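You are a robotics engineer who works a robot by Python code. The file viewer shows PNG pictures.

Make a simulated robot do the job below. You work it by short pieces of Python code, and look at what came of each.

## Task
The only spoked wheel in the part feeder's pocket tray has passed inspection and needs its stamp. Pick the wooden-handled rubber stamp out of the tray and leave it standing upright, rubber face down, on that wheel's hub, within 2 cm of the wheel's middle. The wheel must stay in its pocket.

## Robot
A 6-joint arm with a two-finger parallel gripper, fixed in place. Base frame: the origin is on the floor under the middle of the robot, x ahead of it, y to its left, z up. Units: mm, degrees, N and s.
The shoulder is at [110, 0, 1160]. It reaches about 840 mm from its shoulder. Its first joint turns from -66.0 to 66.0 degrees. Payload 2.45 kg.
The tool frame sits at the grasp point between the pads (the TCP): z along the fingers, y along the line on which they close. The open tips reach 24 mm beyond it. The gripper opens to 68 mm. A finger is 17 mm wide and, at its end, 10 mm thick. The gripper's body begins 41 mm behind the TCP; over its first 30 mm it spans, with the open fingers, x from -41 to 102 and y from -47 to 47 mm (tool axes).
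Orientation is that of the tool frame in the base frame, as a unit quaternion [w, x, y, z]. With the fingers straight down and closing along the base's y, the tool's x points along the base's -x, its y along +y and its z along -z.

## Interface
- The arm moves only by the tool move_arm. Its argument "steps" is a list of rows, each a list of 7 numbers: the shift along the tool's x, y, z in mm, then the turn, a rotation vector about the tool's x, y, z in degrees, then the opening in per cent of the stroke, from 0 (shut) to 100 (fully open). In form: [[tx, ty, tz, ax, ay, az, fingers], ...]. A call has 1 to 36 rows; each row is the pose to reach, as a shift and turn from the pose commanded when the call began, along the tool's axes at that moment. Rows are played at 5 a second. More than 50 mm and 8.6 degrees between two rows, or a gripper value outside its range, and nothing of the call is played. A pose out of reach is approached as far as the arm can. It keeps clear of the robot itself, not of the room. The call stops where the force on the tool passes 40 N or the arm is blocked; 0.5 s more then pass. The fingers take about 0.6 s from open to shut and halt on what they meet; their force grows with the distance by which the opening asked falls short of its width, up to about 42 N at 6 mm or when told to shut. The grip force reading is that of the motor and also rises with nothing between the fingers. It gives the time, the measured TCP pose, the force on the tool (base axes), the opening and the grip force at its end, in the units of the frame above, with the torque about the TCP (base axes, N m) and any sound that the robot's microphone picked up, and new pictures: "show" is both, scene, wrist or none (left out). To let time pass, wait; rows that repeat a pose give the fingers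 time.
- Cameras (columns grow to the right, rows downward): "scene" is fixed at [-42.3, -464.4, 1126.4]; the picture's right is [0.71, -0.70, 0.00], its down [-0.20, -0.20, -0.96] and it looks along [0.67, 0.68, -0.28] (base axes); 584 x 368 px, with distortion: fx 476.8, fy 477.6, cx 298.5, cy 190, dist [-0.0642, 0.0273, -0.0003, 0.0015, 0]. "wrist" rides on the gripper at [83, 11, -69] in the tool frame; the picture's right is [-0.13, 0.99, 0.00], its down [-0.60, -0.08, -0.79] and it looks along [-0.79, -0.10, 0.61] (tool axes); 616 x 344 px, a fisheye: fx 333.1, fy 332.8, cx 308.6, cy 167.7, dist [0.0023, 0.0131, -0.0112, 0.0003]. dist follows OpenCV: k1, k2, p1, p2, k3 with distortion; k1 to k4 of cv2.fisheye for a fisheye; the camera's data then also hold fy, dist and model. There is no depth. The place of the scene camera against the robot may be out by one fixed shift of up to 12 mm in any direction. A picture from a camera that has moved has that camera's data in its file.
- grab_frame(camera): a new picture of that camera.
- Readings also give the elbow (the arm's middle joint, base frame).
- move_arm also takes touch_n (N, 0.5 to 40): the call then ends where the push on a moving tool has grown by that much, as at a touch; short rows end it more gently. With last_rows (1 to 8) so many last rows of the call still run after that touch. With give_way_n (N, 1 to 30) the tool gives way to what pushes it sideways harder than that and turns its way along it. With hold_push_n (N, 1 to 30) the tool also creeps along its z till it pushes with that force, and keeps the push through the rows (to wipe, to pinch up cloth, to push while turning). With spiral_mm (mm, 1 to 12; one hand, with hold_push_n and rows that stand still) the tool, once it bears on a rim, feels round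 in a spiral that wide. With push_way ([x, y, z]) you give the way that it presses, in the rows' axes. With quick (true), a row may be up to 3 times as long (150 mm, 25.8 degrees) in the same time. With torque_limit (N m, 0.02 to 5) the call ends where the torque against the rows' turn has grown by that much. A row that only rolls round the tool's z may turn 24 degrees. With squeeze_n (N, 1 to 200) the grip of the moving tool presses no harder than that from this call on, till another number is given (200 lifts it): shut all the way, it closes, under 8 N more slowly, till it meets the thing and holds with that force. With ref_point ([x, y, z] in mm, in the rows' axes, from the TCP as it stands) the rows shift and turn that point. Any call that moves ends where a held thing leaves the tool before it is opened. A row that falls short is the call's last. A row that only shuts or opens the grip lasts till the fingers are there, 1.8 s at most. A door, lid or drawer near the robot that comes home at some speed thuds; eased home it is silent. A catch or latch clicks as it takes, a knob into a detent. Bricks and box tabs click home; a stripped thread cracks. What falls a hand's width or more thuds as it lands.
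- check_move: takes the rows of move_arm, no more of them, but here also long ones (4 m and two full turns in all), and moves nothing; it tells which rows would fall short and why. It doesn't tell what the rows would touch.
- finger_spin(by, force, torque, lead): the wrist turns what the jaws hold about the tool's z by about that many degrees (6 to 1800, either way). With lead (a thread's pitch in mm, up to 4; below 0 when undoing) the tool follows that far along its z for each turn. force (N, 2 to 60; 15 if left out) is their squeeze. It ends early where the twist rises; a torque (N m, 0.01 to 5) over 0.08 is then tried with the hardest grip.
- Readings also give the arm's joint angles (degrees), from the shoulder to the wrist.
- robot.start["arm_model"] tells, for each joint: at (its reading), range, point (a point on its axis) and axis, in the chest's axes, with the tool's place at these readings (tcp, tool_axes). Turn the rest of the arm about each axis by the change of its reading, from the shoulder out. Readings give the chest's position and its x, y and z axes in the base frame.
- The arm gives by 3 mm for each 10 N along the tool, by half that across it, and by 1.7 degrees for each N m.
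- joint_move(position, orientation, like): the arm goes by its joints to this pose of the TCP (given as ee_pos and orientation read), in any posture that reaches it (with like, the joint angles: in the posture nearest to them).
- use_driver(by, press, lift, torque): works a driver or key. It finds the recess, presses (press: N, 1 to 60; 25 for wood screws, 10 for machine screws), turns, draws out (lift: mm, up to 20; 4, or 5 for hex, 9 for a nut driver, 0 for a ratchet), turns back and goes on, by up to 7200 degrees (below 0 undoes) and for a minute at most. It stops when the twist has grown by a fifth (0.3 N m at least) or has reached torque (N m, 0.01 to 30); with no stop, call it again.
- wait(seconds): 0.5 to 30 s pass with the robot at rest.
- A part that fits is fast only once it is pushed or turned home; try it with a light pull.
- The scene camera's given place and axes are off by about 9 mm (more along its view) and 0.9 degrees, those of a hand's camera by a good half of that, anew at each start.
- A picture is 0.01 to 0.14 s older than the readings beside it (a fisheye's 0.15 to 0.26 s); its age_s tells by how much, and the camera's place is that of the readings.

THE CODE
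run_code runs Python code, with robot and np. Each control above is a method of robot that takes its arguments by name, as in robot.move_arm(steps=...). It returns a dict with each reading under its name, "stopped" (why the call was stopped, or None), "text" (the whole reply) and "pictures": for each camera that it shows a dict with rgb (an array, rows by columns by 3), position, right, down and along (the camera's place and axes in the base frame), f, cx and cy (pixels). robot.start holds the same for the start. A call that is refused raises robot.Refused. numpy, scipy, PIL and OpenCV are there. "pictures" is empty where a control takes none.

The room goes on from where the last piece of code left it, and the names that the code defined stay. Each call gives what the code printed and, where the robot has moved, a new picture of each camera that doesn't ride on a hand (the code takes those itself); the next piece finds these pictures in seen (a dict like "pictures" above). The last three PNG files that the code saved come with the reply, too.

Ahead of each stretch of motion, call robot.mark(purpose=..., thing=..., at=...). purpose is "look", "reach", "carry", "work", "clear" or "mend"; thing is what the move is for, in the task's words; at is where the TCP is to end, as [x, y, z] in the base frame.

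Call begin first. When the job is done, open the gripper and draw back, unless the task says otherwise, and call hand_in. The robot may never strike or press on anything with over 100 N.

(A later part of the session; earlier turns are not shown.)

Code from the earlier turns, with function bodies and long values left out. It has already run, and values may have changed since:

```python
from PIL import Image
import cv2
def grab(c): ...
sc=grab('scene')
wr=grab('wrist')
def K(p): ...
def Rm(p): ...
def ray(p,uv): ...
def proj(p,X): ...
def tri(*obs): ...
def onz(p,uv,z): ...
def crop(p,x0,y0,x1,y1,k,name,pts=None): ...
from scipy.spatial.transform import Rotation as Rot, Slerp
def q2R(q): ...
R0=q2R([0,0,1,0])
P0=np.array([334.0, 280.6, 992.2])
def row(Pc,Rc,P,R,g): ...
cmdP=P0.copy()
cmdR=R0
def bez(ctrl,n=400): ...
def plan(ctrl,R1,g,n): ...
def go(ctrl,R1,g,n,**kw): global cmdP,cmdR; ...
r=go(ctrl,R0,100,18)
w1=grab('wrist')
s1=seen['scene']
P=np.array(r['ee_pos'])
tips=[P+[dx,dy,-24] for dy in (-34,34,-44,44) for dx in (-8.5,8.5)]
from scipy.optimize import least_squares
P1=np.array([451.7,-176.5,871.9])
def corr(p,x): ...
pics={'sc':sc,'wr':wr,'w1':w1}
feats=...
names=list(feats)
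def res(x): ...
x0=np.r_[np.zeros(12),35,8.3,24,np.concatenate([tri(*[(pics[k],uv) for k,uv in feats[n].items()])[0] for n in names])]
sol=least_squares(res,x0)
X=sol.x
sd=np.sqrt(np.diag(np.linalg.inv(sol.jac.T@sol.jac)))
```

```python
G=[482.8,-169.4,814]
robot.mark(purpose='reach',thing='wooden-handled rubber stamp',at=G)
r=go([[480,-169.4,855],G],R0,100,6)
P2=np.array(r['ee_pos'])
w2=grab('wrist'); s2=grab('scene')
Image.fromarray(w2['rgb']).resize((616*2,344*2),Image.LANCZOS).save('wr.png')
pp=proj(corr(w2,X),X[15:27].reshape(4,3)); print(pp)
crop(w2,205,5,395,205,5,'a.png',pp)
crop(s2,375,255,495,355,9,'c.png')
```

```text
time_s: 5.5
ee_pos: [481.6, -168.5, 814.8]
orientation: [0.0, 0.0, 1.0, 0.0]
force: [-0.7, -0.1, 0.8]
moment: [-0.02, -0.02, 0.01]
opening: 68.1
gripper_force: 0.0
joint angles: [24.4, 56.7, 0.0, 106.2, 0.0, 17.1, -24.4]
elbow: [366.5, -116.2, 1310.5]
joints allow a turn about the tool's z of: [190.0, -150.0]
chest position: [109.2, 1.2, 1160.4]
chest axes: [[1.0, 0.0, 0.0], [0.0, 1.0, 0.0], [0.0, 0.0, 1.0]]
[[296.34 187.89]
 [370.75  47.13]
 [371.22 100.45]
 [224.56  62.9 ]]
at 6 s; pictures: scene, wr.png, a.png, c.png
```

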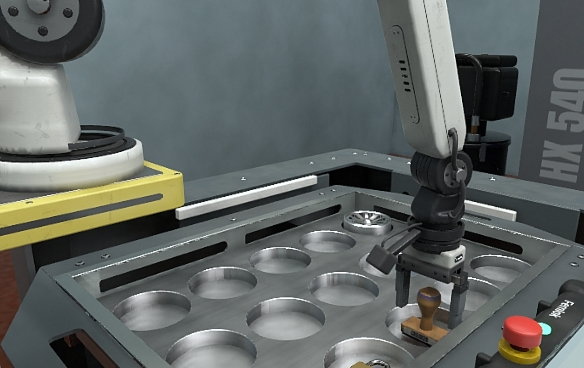

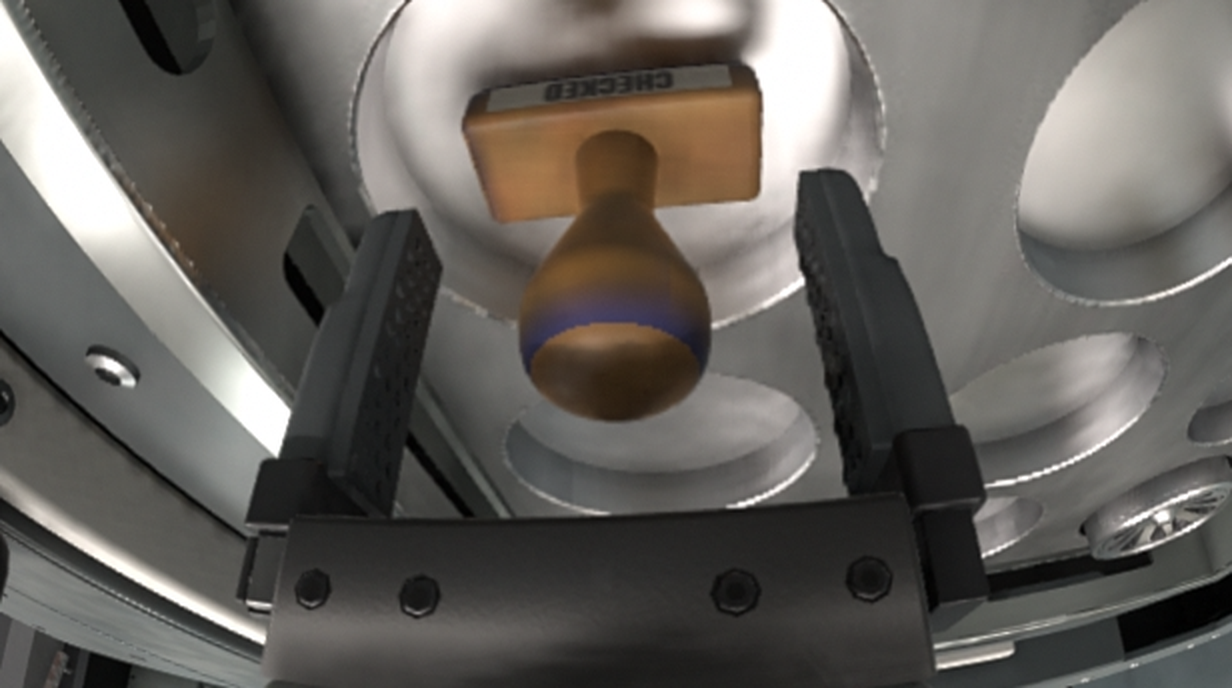

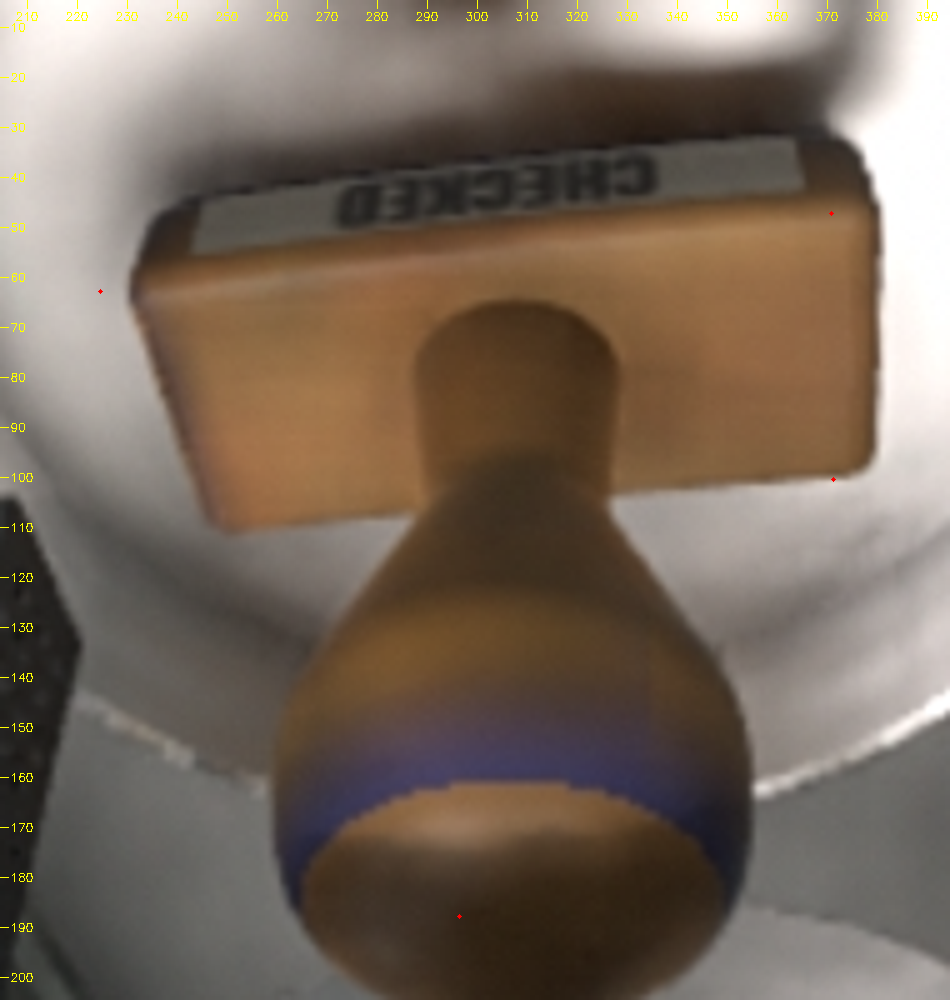

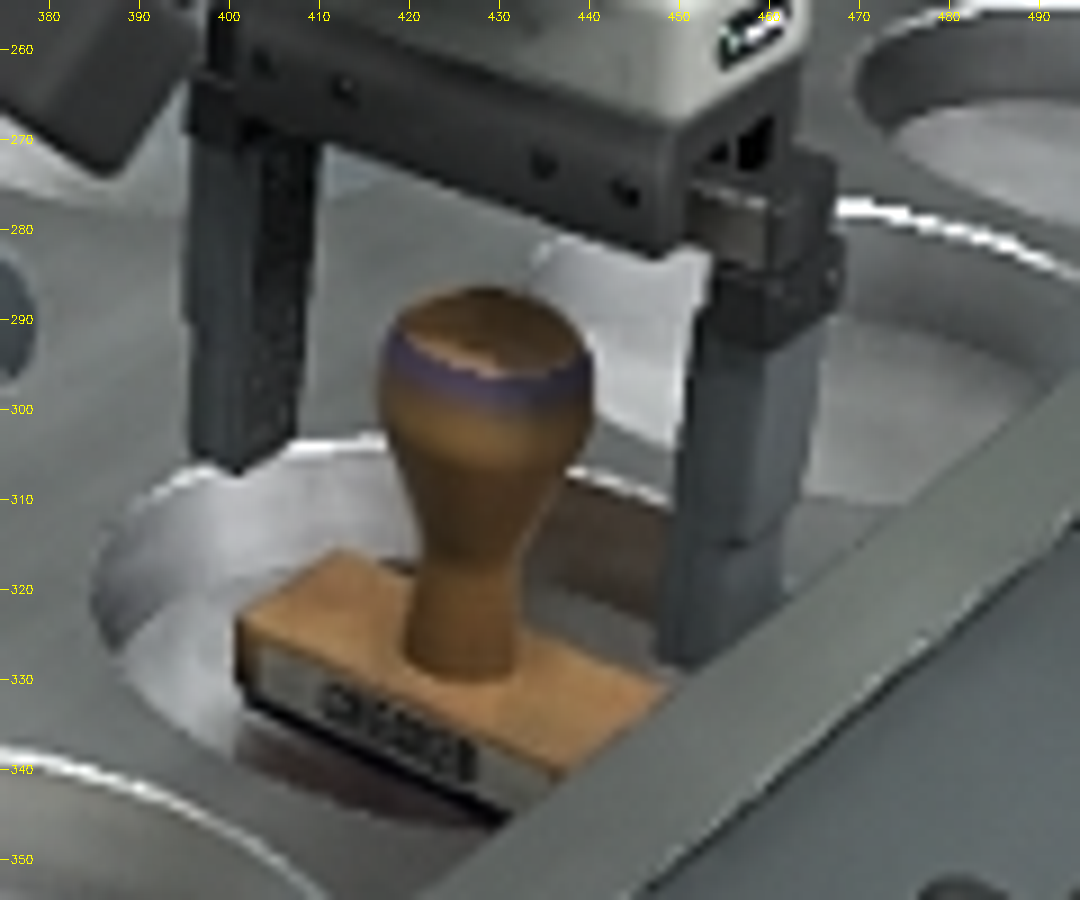

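```python
print({k:v for k,v in w2.items() if k!='rgb'})
print(wr['position']-P0,w1['position']-P1,w2['position']-P2)
c2=corr(w2,X); c1=corr(w1,X)
T2=w2['position']-(w1['position']-P1)
print(T2,proj(c2,[T2,T2+[0,0,8]]))
for nm,a,b in [('top',(327,120),(307,185)),('c1',(372.5,36),(380,44)),('c2',(373,74),(379.5,99)),('c3',(272,46),(230.5,60.5)),('c4',(280,82.5),(247.5,111.5))]:
    print(nm,tri((c1,a),(c2,b)), onz(c2,b,823.4 if nm=='top' else 770)-T2)
cs=corr(sc,X); h,w,L=X[12:15]
print(proj(cs,[T2+[-w,h,-L],T2+[w,h,-L],T2+[-w,-h,-L]]))
```

```text
{'position': array([ 398.8, -158. ,  881.5]), 'right': array([ 0.13,  0.99, -0.  ]), 'down': array([ 0.6 , -0.08,  0.79]), 'along': array([ 0.79, -0.1 , -0.61]), 'f': 333.1, 'cx': 308.6, 'cy': 167.7, 'fy': 332.8, 'dist': array([ 0.  ,  0.01, -0.01,  0.  ]), 'model': 'fisheye', 'age_s': 0.188}
[-84.3  10.3  67.9] [-82.7   9.6  69.1] [-82.8  10.5  66.7]
[ 481.5 -167.6  812.4] [[302.09 158.24]
 [301.64 177.9 ]]
top (array([ 488.8, -168.3,  817.6]), [1.5, 1.5]) [-0.2  1.8 11. ]
c1 (array([ 444.9, -143.3,  807.5]), [1.8, 1.8]) [-14.5  31.7 -42.4]
c2 (array([ 495.2, -137.8,  771.1]), [1.9, 1.9]) [ 14.2  31.8 -42.4]
c3 (array([ 480.1, -203.2,  749.7]), [0.2, 0.2]) [-14.4 -28.  -42.4]
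c4 (array([ 509.8, -202.5,  753.4]), [0.8, 0.8]) [ 14.5 -28.3 -42.4]
[[399.06 307.84]
 [405.67 303.61]
 [446.2  328.17]]
at 6 s; pictures: none, as the robot has not moved
```

```python
G=[482.8,-168.0,814]
robot.mark(purpose='reach',thing='wooden-handled rubber stamp',at=G)
rows=[[float(v) for v in row(cmdP,cmdR,G,R0,0)]]*5
r=robot.move_arm(steps=rows,squeeze_n=20); cmdP=np.array(G,float); print(r['text'])
P3=np.array(r['ee_pos'])
w3=grab('wrist'); s3=grab('scene')
Image.fromarray(w3['rgb']).resize((616*2,344*2),Image.LANCZOS).save('wr.png')
crop(s3,375,255,495,355,9,'c.png')
```

```text
time_s: 7.0
ee_pos: [481.5, -167.2, 813.6]
orientation: [0.0, 0.0, 1.0, 0.0]
force: [0.0, -0.3, -0.1]
mean force: [0.17, 0.02, -0.1]
moment: [0.01, 0.0, 0.01]
opening: 40.5
gripper_force: 0.0
joint angles: [24.3, 56.7, 0.0, 106.3, 0.0, 17.0, -24.3]
elbow: [362.9, -113.6, 1309.9]
joints allow a turn about the tool's z of: [190.0, -150.0]
chest position: [109.2, 1.2, 1160.4]
chest axes: [[1.0, 0.0, 0.0], [0.0, 1.0, 0.0], [0.0, 0.0, 1.0]]
at 7 s; pictures: scene, wr.png, c.png
```

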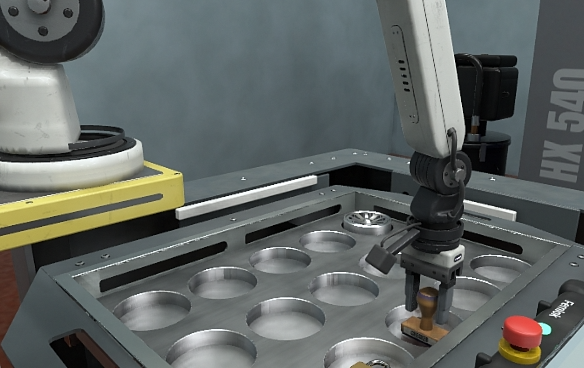

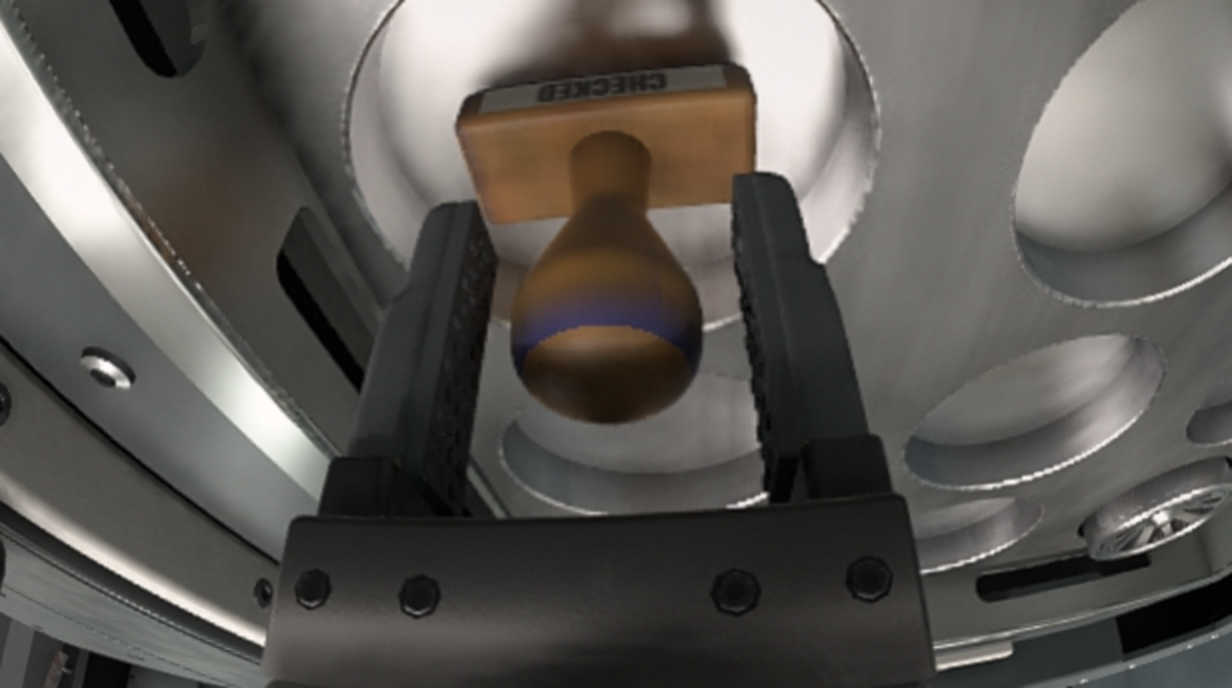

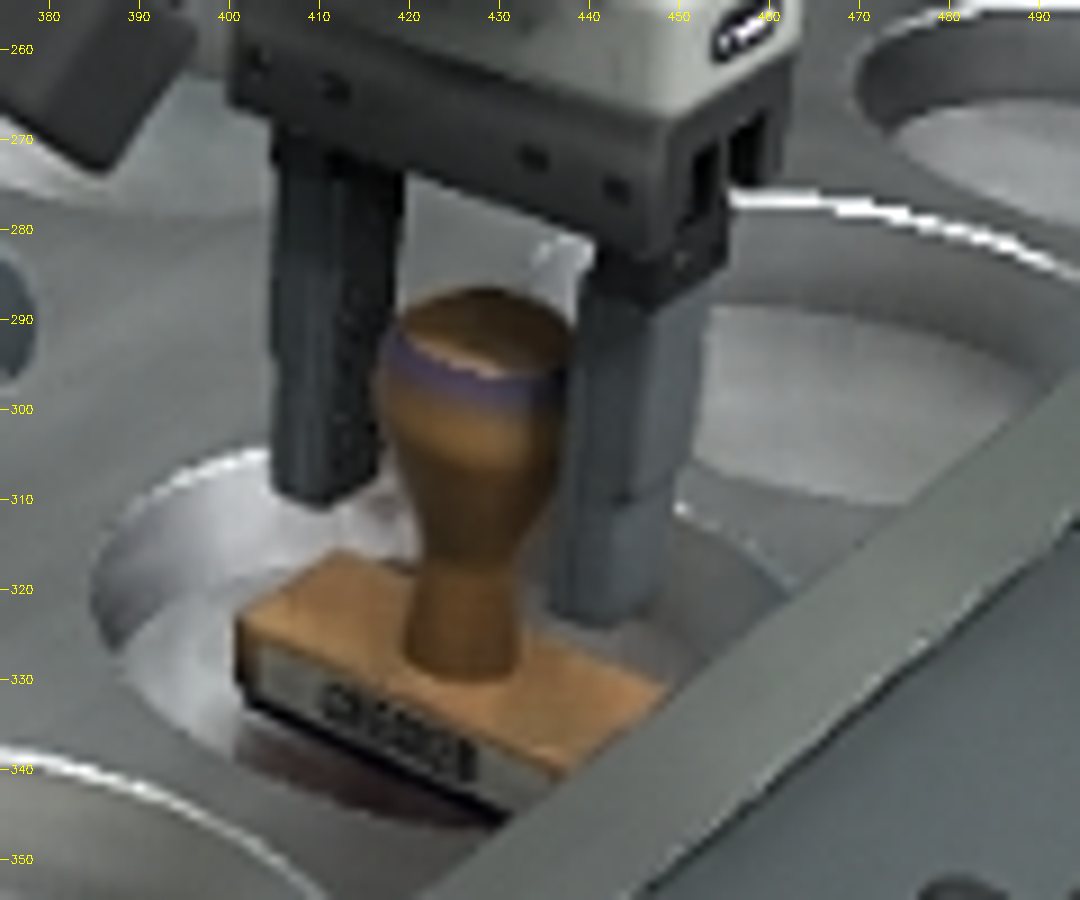

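```python
r=robot.wait(seconds=0.5); print(r['text'])
P3=np.array(r['ee_pos'])
w3=grab('wrist'); s3=grab('scene')
Image.fromarray(w3['rgb']).resize((616*2,344*2),Image.LANCZOS).save('wr.png')
crop(s3,375,255,495,355,9,'c.png')
```

```text
time_s: 8.0
ee_pos: [481.5, -167.2, 813.5]
orientation: [0.0, 0.0, 1.0, 0.0]
force: [-0.7, 1.2, 1.3]
mean force: [0.42, -0.1, -0.24]
moment: [0.0, 0.03, -0.02]
opening: 30.3
gripper_force: 16.7
joint angles: [24.3, 56.7, 0.0, 106.3, 0.0, 17.0, -24.3]
elbow: [362.9, -113.6, 1309.9]
chest position: [109.2, 1.2, 1160.4]
chest axes: [[1.0, 0.0, 0.0], [0.0, 1.0, 0.0], [0.0, 0.0, 1.0]]
at 8 s; pictures: scene, wr.png, c.png
```

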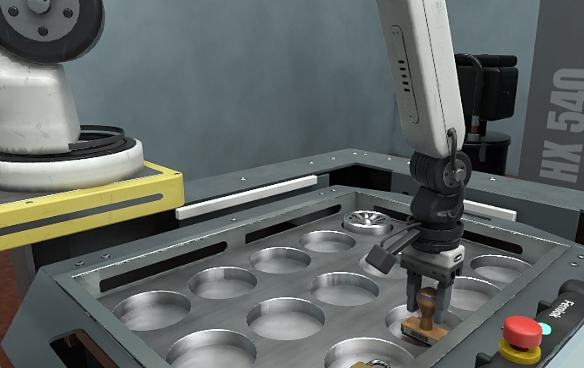

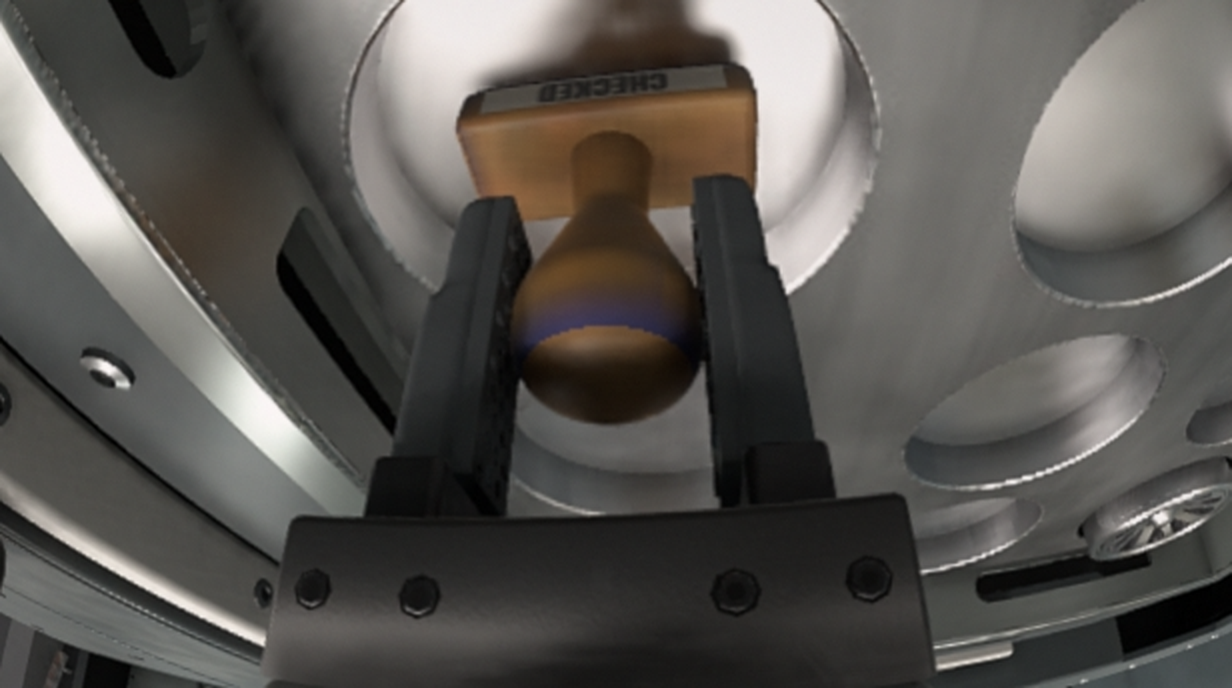

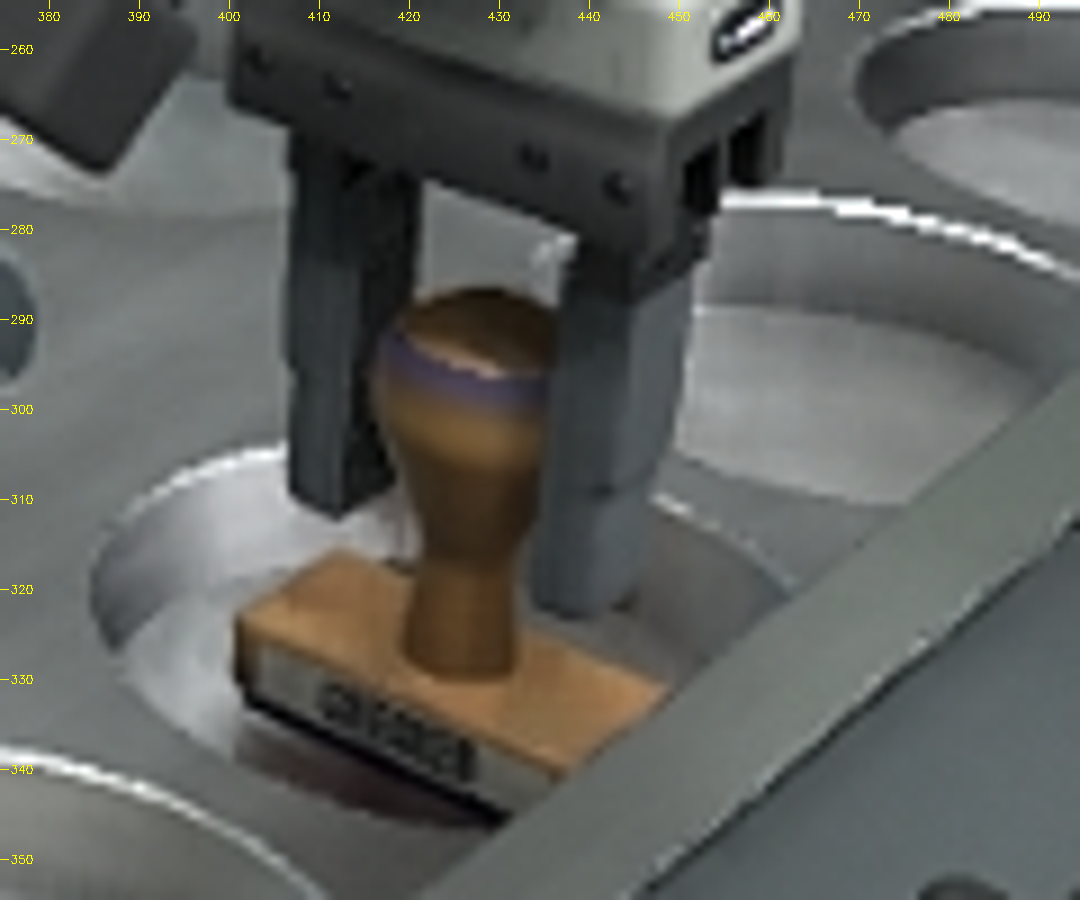

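```python
c3=corr(w3,X); W=np.array([736,122.4,788.])
a=np.array(Image.fromarray(w3['rgb']).resize((616*2,344*2),Image.LANCZOS))
th=np.linspace(0,2*np.pi,80); circ=np.c_[np.cos(th),np.sin(th),0*th]
for T,col in [((657,32,885),(255,0,0)),((685,25,885),(0,255,0)),((700,35,880),(0,0,255)),((736,122,870),(255,255,0))]:
    for u,v in proj(c3,np.r_[W+50*circ,[W]]-np.array(T)+P3): cv2.circle(a,(int(2*u),int(2*v)),2,col,-1)
Image.fromarray(a).save('a.png')
```

```text
at 8 s; pictures: a.png
```

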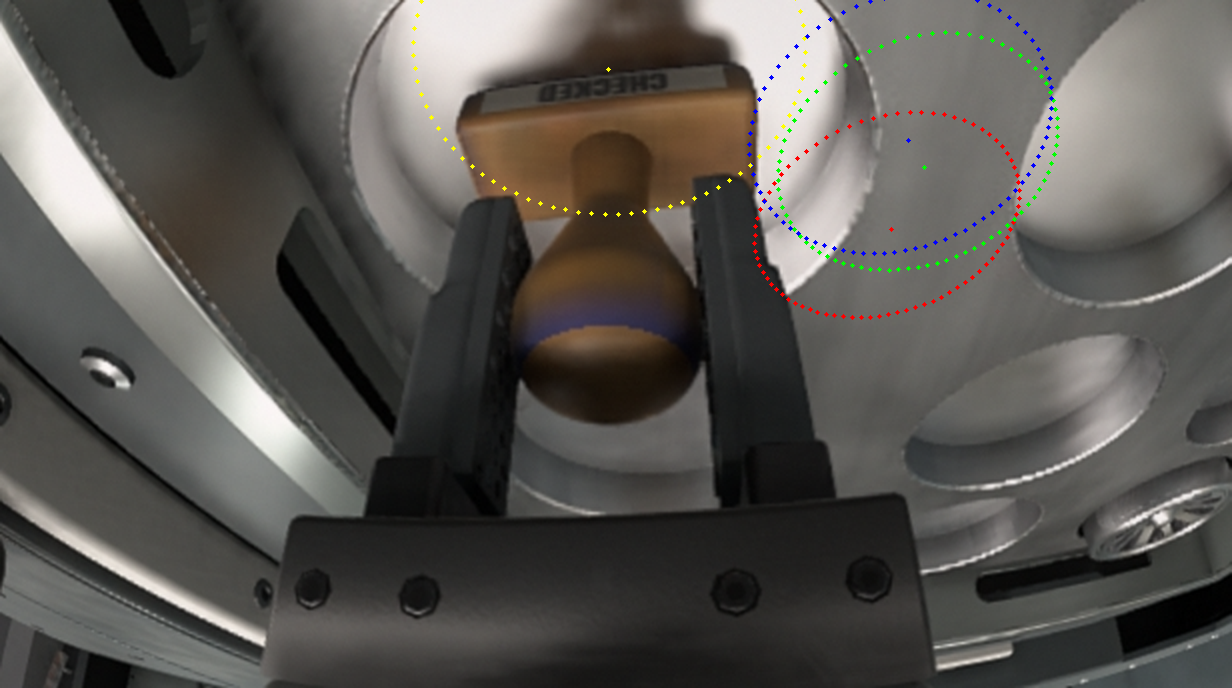

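```python
ctrl=[[482.8,-168,880],[484,-167,905],[560,-90,895],[676,28,885]]
rows=plan(ctrl,R0,0,15); print(np.array(rows)[:,:3])
robot.mark(purpose='carry',thing='wooden-handled rubber stamp',at=[736,122,849])
r=go(ctrl,R0,0,15)
P4=np.array(r['ee_pos'])
import time; time.sleep(0.3)
w4=grab('wrist'); s4=grab('scene')
Image.fromarray(w4['rgb']).resize((616*2,344*2),Image.LANCZOS).save('wr.png')
crop(w4,370,5,550,160,6,'a.png',proj(corr(w4,X),np.r_[W+50*circ,[W]]))
print(w4['position']-P4)
```

```text
[[  -0.      0.     -3.6 ]
 [  -0.08    0.07  -14.26]
 [  -0.84    0.83  -31.45]
 [  -5.49    5.51  -53.38]
 [ -20.46   20.62  -70.61]
 [ -41.97   42.41  -77.55]
 [ -65.6    66.36  -79.46]
 [ -89.8    90.91  -79.11]
 [-113.44  114.92  -77.75]
 [-135.5   137.33  -76.04]
 [-155.02  157.17  -74.36]
 [-171.16  173.59  -72.93]
 [-183.22  185.85  -71.87]
 [-190.68  193.44  -71.22]
 [-193.2   196.    -71.  ]]
time_s: 11.5
ee_pos: [677.3, 27.5, 885.0]
orientation: [0.0, 0.0, 1.0, 0.0]
force: [0.4, 0.4, -0.4]
moment: [0.03, 0.04, 0.0]
opening: 29.8
gripper_force: 20.8
joint angles: [-2.9, 63.6, 0.0, 69.4, 0.0, 46.9, 2.9]
elbow: [410.1, 15.9, 1274.9]
joints allow a turn about the tool's z of: [170.0, -170.0]
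chest position: [109.2, 1.2, 1160.4]
chest axes: [[1.0, 0.0, 0.0], [0.0, 1.0, 0.0], [0.0, 0.0, 1.0]]
[-83.2  12.1  67.6]
at 12 s; pictures: scene, wr.png, a.png
```

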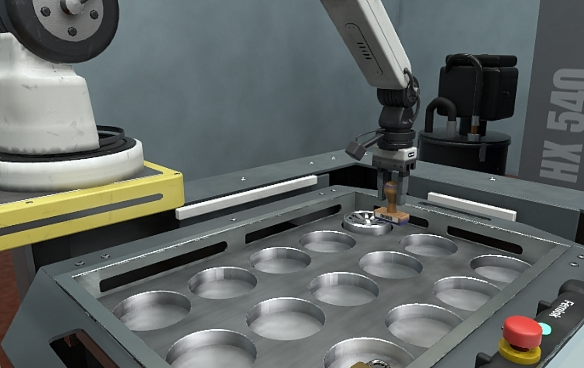

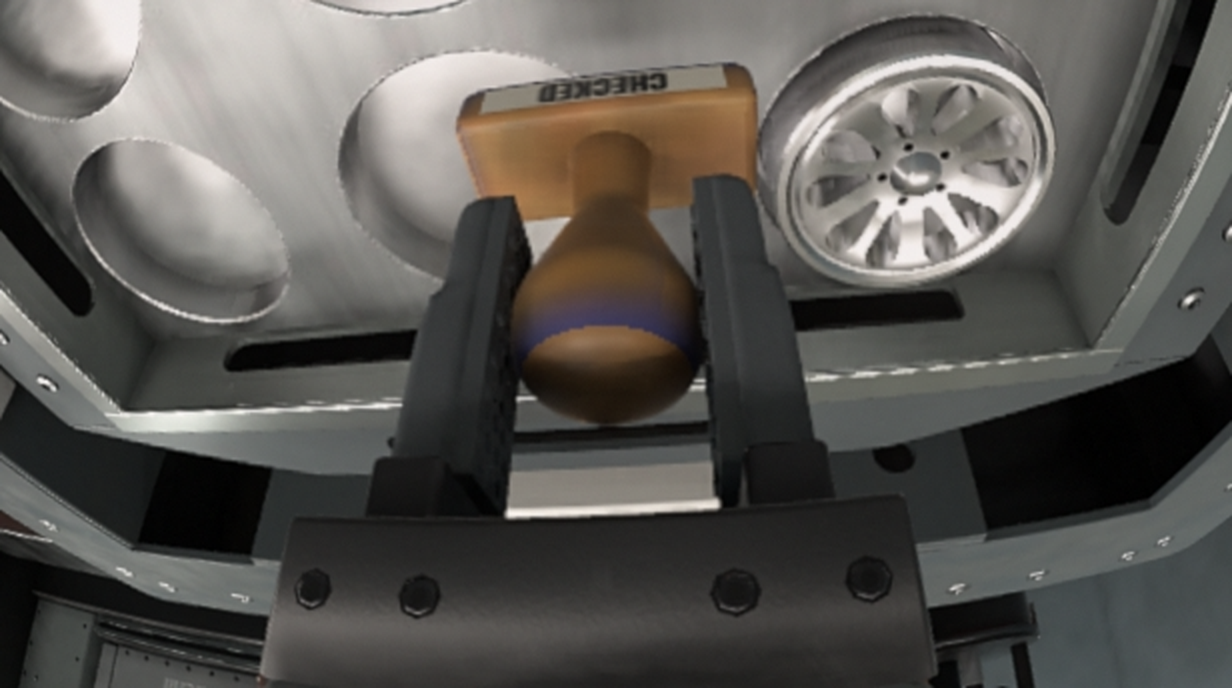

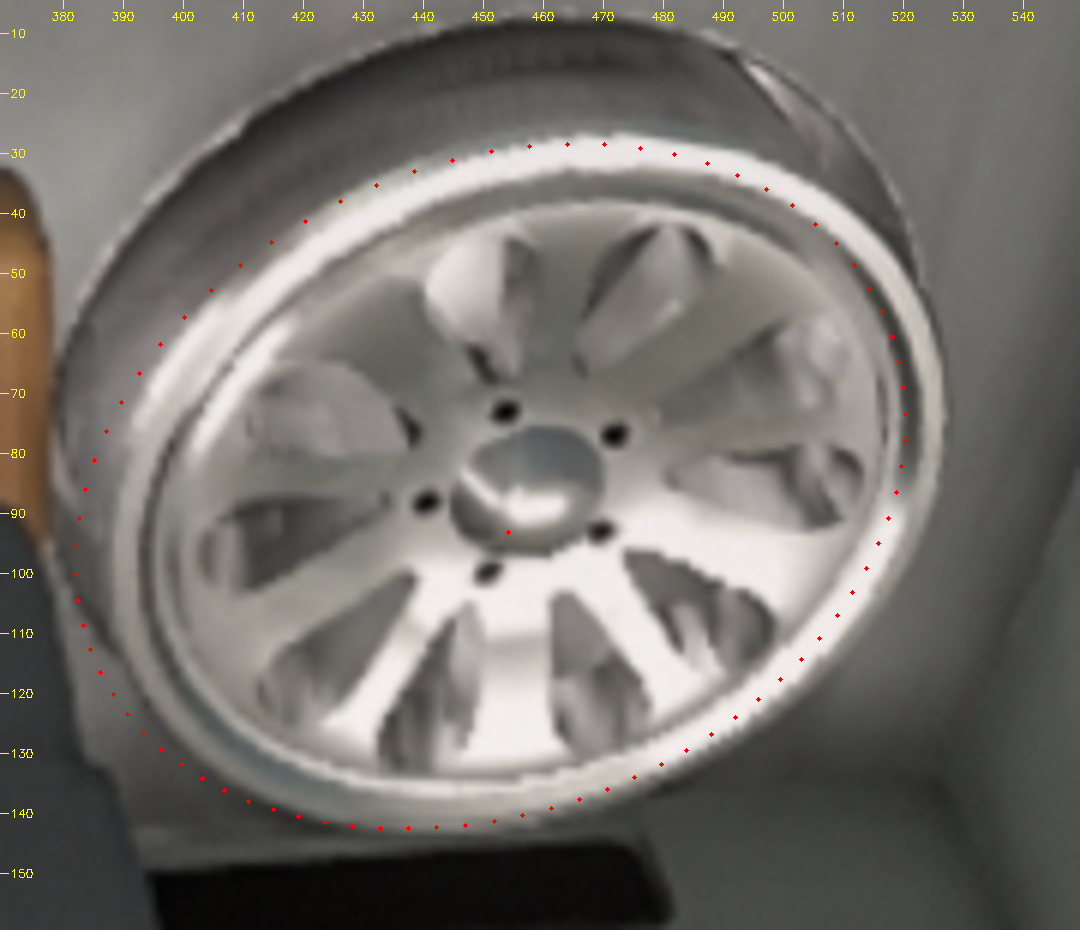

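```python
c4=corr(w4,X)
def px(l,x0,y0,k): return [(x/k+x0-.5,y/k+y0-.5) for x,y in l]
rim4=px([(620,132),(760,155),(860,220),(925,310),(945,410),(925,520),(870,620),(770,720),(650,788),(520,826),(420,832),(300,808),(200,755),(135,670),(110,560),(125,450),(175,350),(270,255),(380,188),(500,145)],370,5,6)
for z in (784,788,792):
    pts=np.array([onz(c4,uv,z) for uv in rim4])[:,:2]
    f=least_squares(lambda p:np.linalg.norm(pts-p[:2],axis=1)-p[2],[736,122,50]); print(z,f.x,f.fun.std())
holes=px([(505,411),(614,434),(601,531),(488,572),(427,502)],370,5,6)
for z in (776,778,780,782,784,788):
    pts=np.array([onz(c4,uv,z) for uv in holes]); print(z,pts.mean(0),np.linalg.norm(pts-pts.mean(0),axis=1))
pts=np.array([onz(c4,uv,788) for uv in rim4])[:,:2]
f=least_squares(lambda p:np.linalg.norm(pts-p[:2],axis=1)-p[2],[736,122,50])
uvc=proj(c4,[f.x[0],f.x[1],788])[0]; print(uvc)
cw=corr(wr,X)
print(tri((c4,uvc),(cs,(367,218.3))),tri((c4,uvc),(cw,(247,221.2))),tri((c4,uvc),(c1,(558,228.2))))
crop(s4,330,165,430,245,11,'b.png',proj(cs,[P4+[0,0,-61],P4+[0,0,-44],P4,P4+[-14.4,30,-44],P4+[-14.4,-30,-44],P4+[14.4,-30,-44],[f.x[0],f.x[1],788]]))
```

```text
784 [739.09 128.84  52.39] 0.38042313276398493
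788 [735.61 126.84  51.14] 0.3662075447591861
792 [732.14 124.81  49.9 ] 0.36032172910622473
776 [740.02 129.44 776.  ] [13.03 12.66 12.87 12.99 12.69]
778 [738.36 128.46 778.  ] [12.95 12.54 12.75 12.86 12.61]
780 [736.68 127.48 780.  ] [12.79 12.4  12.58 12.73 12.43]
782 [735.  126.5 782. ] [12.59 12.26 12.47 12.52 12.25]
784 [733.3  125.52 784.  ] [12.47 12.1  12.31 12.4  12.17]
788 [730.02 123.6  788.  ] [12.16 11.85 12.01 12.09 11.85]
[460.4   92.65]
(array([737.3, 125.9, 787.6]), [1.7, 1.7]) (array([731.5, 124.4, 792.1]), [0.5, 0.5]) (array([739.2, 126.8, 785.6]), [1.9, 1.9])
at 12 s; pictures: b.png
```

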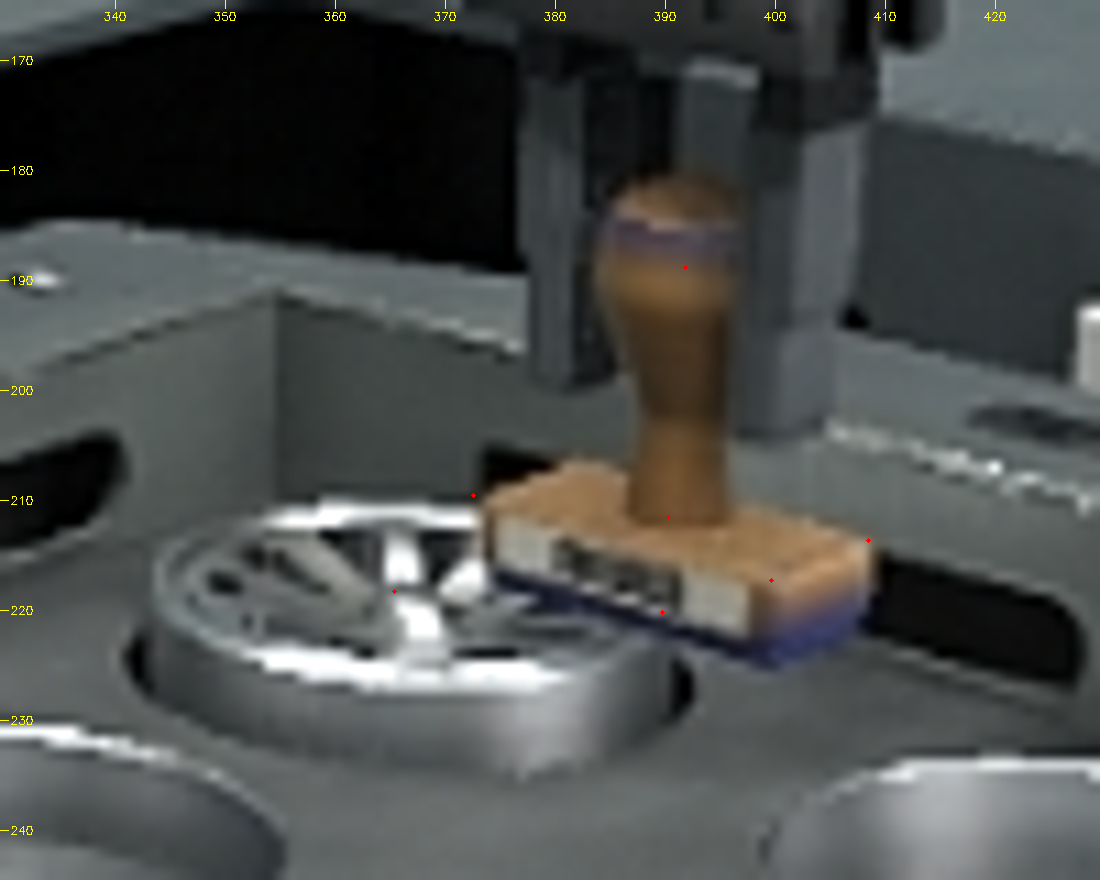

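```python
robot.mark(purpose='carry',thing='wooden-handled rubber stamp',at=[736,126,845])
r=go([[730,116,885],[735.5,126,861]],R0,0,7)
P5=np.array(r['ee_pos'])
time.sleep(0.3)
w5=grab('wrist'); s5=grab('scene')
W=np.array([735.6,126.8,788])
Image.fromarray(w5['rgb']).resize((616*2,344*2),Image.LANCZOS).save('wr.png')
crop(w5,180,0,430,140,5,'a.png',proj(corr(w5,X),np.r_[W+51.14*circ,[W]]))
crop(s5,325,165,415,245,11,'b.png')
print(w5['position']-P5)
```

```text
time_s: 13.4
ee_pos: [734.5, 126.0, 861.3]
orientation: [0.0, 0.0, 1.0, 0.0]
force: [0.6, -0.8, -1.3]
moment: [0.03, 0.01, -0.03]
opening: 29.8
gripper_force: 20.3
joint angles: [-11.4, 83.6, 0.0, 33.2, 0.0, 63.3, 11.4]
elbow: [422.8, 61.0, 1168.0]
joints allow a turn about the tool's z of: [160.0, -180.0]
chest position: [109.2, 1.2, 1160.4]
chest axes: [[1.0, 0.0, 0.0], [0.0, 1.0, 0.0], [0.0, 0.0, 1.0]]
[-82.6  10.7  68. ]
at 13 s; pictures: scene, wr.png, a.png, b.png
```

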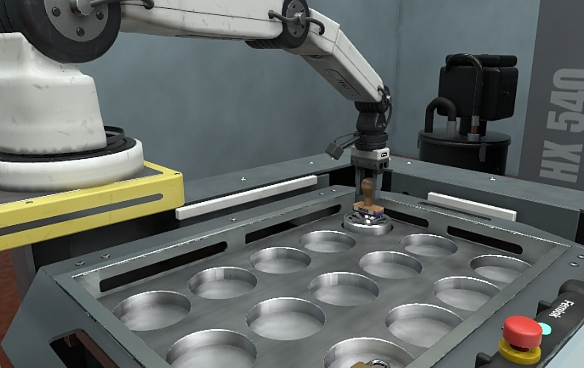

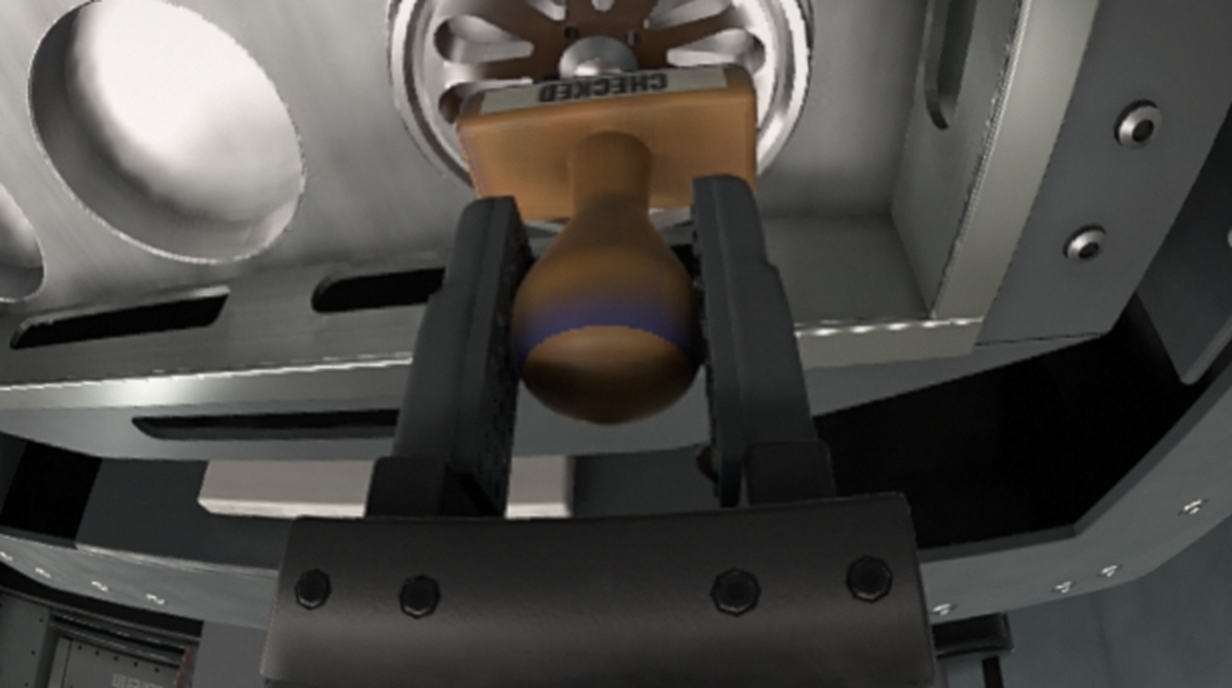

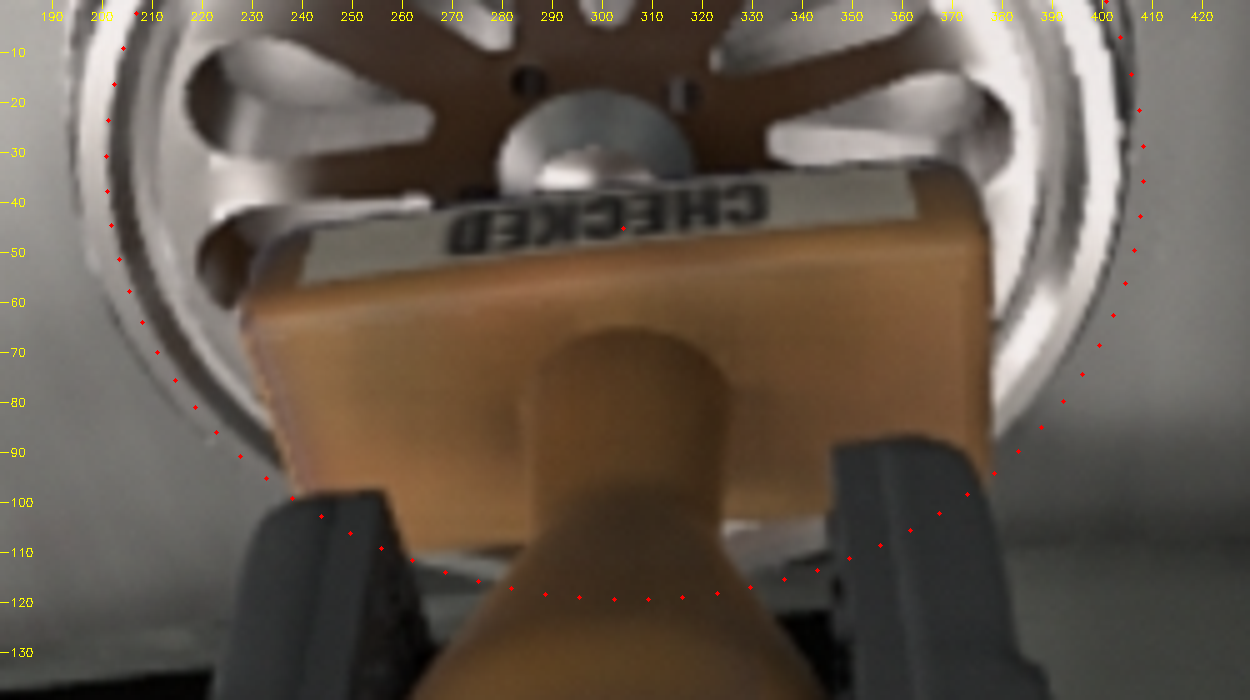

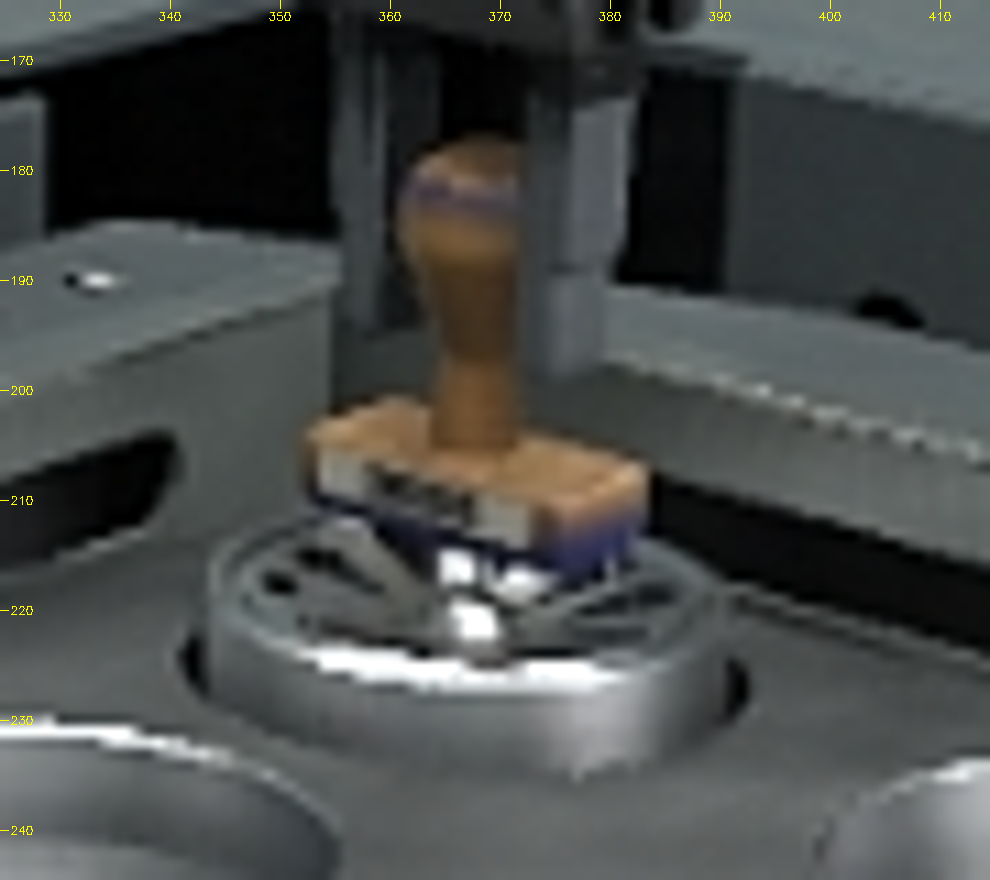

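```python
c5=corr(w5,X)
h5=px([(528,82),(682,95)],180,0,5)
for a,b in zip(holes[:2],h5): print(tri((c4,a),(c5,b)))
for z in (779,781,783,785):
    p4=np.array([onz(c4,uv,z) for uv in holes]); p5=np.array([onz(c5,uv,z) for uv in h5])
    print(z,p4.mean(0),p4.mean(0)+(p5-p4[:2]).mean(0))
rim5=px([(78,30),(70,150),(88,260),(135,355),(200,430),(285,500),(480,580),(790,572),(1000,440),(1080,335),(1122,220),(1128,100),(1112,10)],180,0,5)
for z in (786,788,790,792):
    pts=np.array([onz(c5,uv,z) for uv in rim5])[:,:2]
    f=least_squares(lambda p:np.linalg.norm(pts-p[:2],axis=1)-p[2],[736,122,50]); print(z,f.x,f.fun.std())
T5=w5['position']-np.array([-82.8,10.3,68.3])
print('T5',T5,'knob',onz(c5,(303,186),T5[2]+10),'block',[onz(c5,uv,T5[2]-43.3) for uv in [(377.3,44),(228,60.5),(305,80)]])
print('screws',tri((c4,(595,149.5)),(c5,(542.5,122))),tri((cw,(322.5,242.5)),(c5,(542.5,122))))
```

```text
(array([719.7, 119.9, 786. ]), [0.5, 0.5])
(array([723.4, 133.8, 785.7]), [0.6, 0.6])
779 [737.52 127.94 779.  ] [734.42 124.24 779.  ]
781 [735.86 127.   781.  ] [733.36 124.45 781.  ]
783 [734.16 126.06 783.  ] [732.21 124.66 783.  ]
785 [732.5  125.06 785.  ] [731.15 124.86 785.  ]
786 [734.2  124.39  52.79] 0.47253120005724625
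788 [733.03 124.61  52.05] 0.459257998352407
790 [731.86 124.85  51.32] 0.4616316810516
792 [730.68 125.05  50.59] 0.4595314233268297
T5 [734.7 126.4 861. ] knob [735.  127.7 871. ] block [array([720. , 158. , 817.7]), array([720.1,  98.3, 817.7]), array([734.8, 127.7, 817.7])]
screws (array([771.2, 254.2, 816.9]), [0.4, 0.4]) (array([766.4, 250.2, 821.3]), [0.4, 0.4])
at 13 s; pictures: none, as the robot has not moved
```

```python
robot.mark(purpose='carry',thing='wooden-handled rubber stamp',at=[732.5,123.3,847])
d=np.array([-2.6,-2.8,0])
pts=[cmdP+d*0.55+[0,0,-2.5],cmdP+d+[0,0,-5.5],cmdP+d+[0,0,-7.5]]+[cmdP+d+[0,0,-7.5-1.2*i] for i in range(1,14)]
rows=[[float(v) for v in row(cmdP,cmdR,p,R0,0)] for p in pts]
r=robot.move_arm(steps=rows,touch_n=2.5); print(r['text'])
P6=np.array(r['ee_pos'])
time.sleep(0.3)
w6=grab('wrist'); s6=grab('scene')
Image.fromarray(w6['rgb']).resize((616*2,344*2),Image.LANCZOS).save('wr.png')
crop(w6,180,0,430,140,5,'a.png')
crop(s6,325,165,415,245,11,'b.png')
```

```text
time_s: 15.2
ee_pos: [731.9, 124.0, 851.1]
orientation: [0.0, 0.0, 1.0, 0.0]
force: [-0.1, 0.7, 0.1]
moment: [0.02, 0.0, 0.0]
opening: 29.8
gripper_force: 20.0
joint angles: [-11.2, 84.1, 0.0, 34.0, 0.0, 62.0, 11.2]
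elbow: [419.5, 60.4, 1165.4]
joints allow a turn about the tool's z of: [160.0, -180.0]
chest position: [109.2, 1.2, 1160.4]
chest axes: [[1.0, 0.0, 0.0], [0.0, 1.0, 0.0], [0.0, 0.0, 1.0]]
stopped in row 6: the force on the tool changed by as much as was asked; the commanded pose now lies on the row's line, as far along as the tool got
at 15 s; pictures: scene, wr.png, a.png, b.png
```

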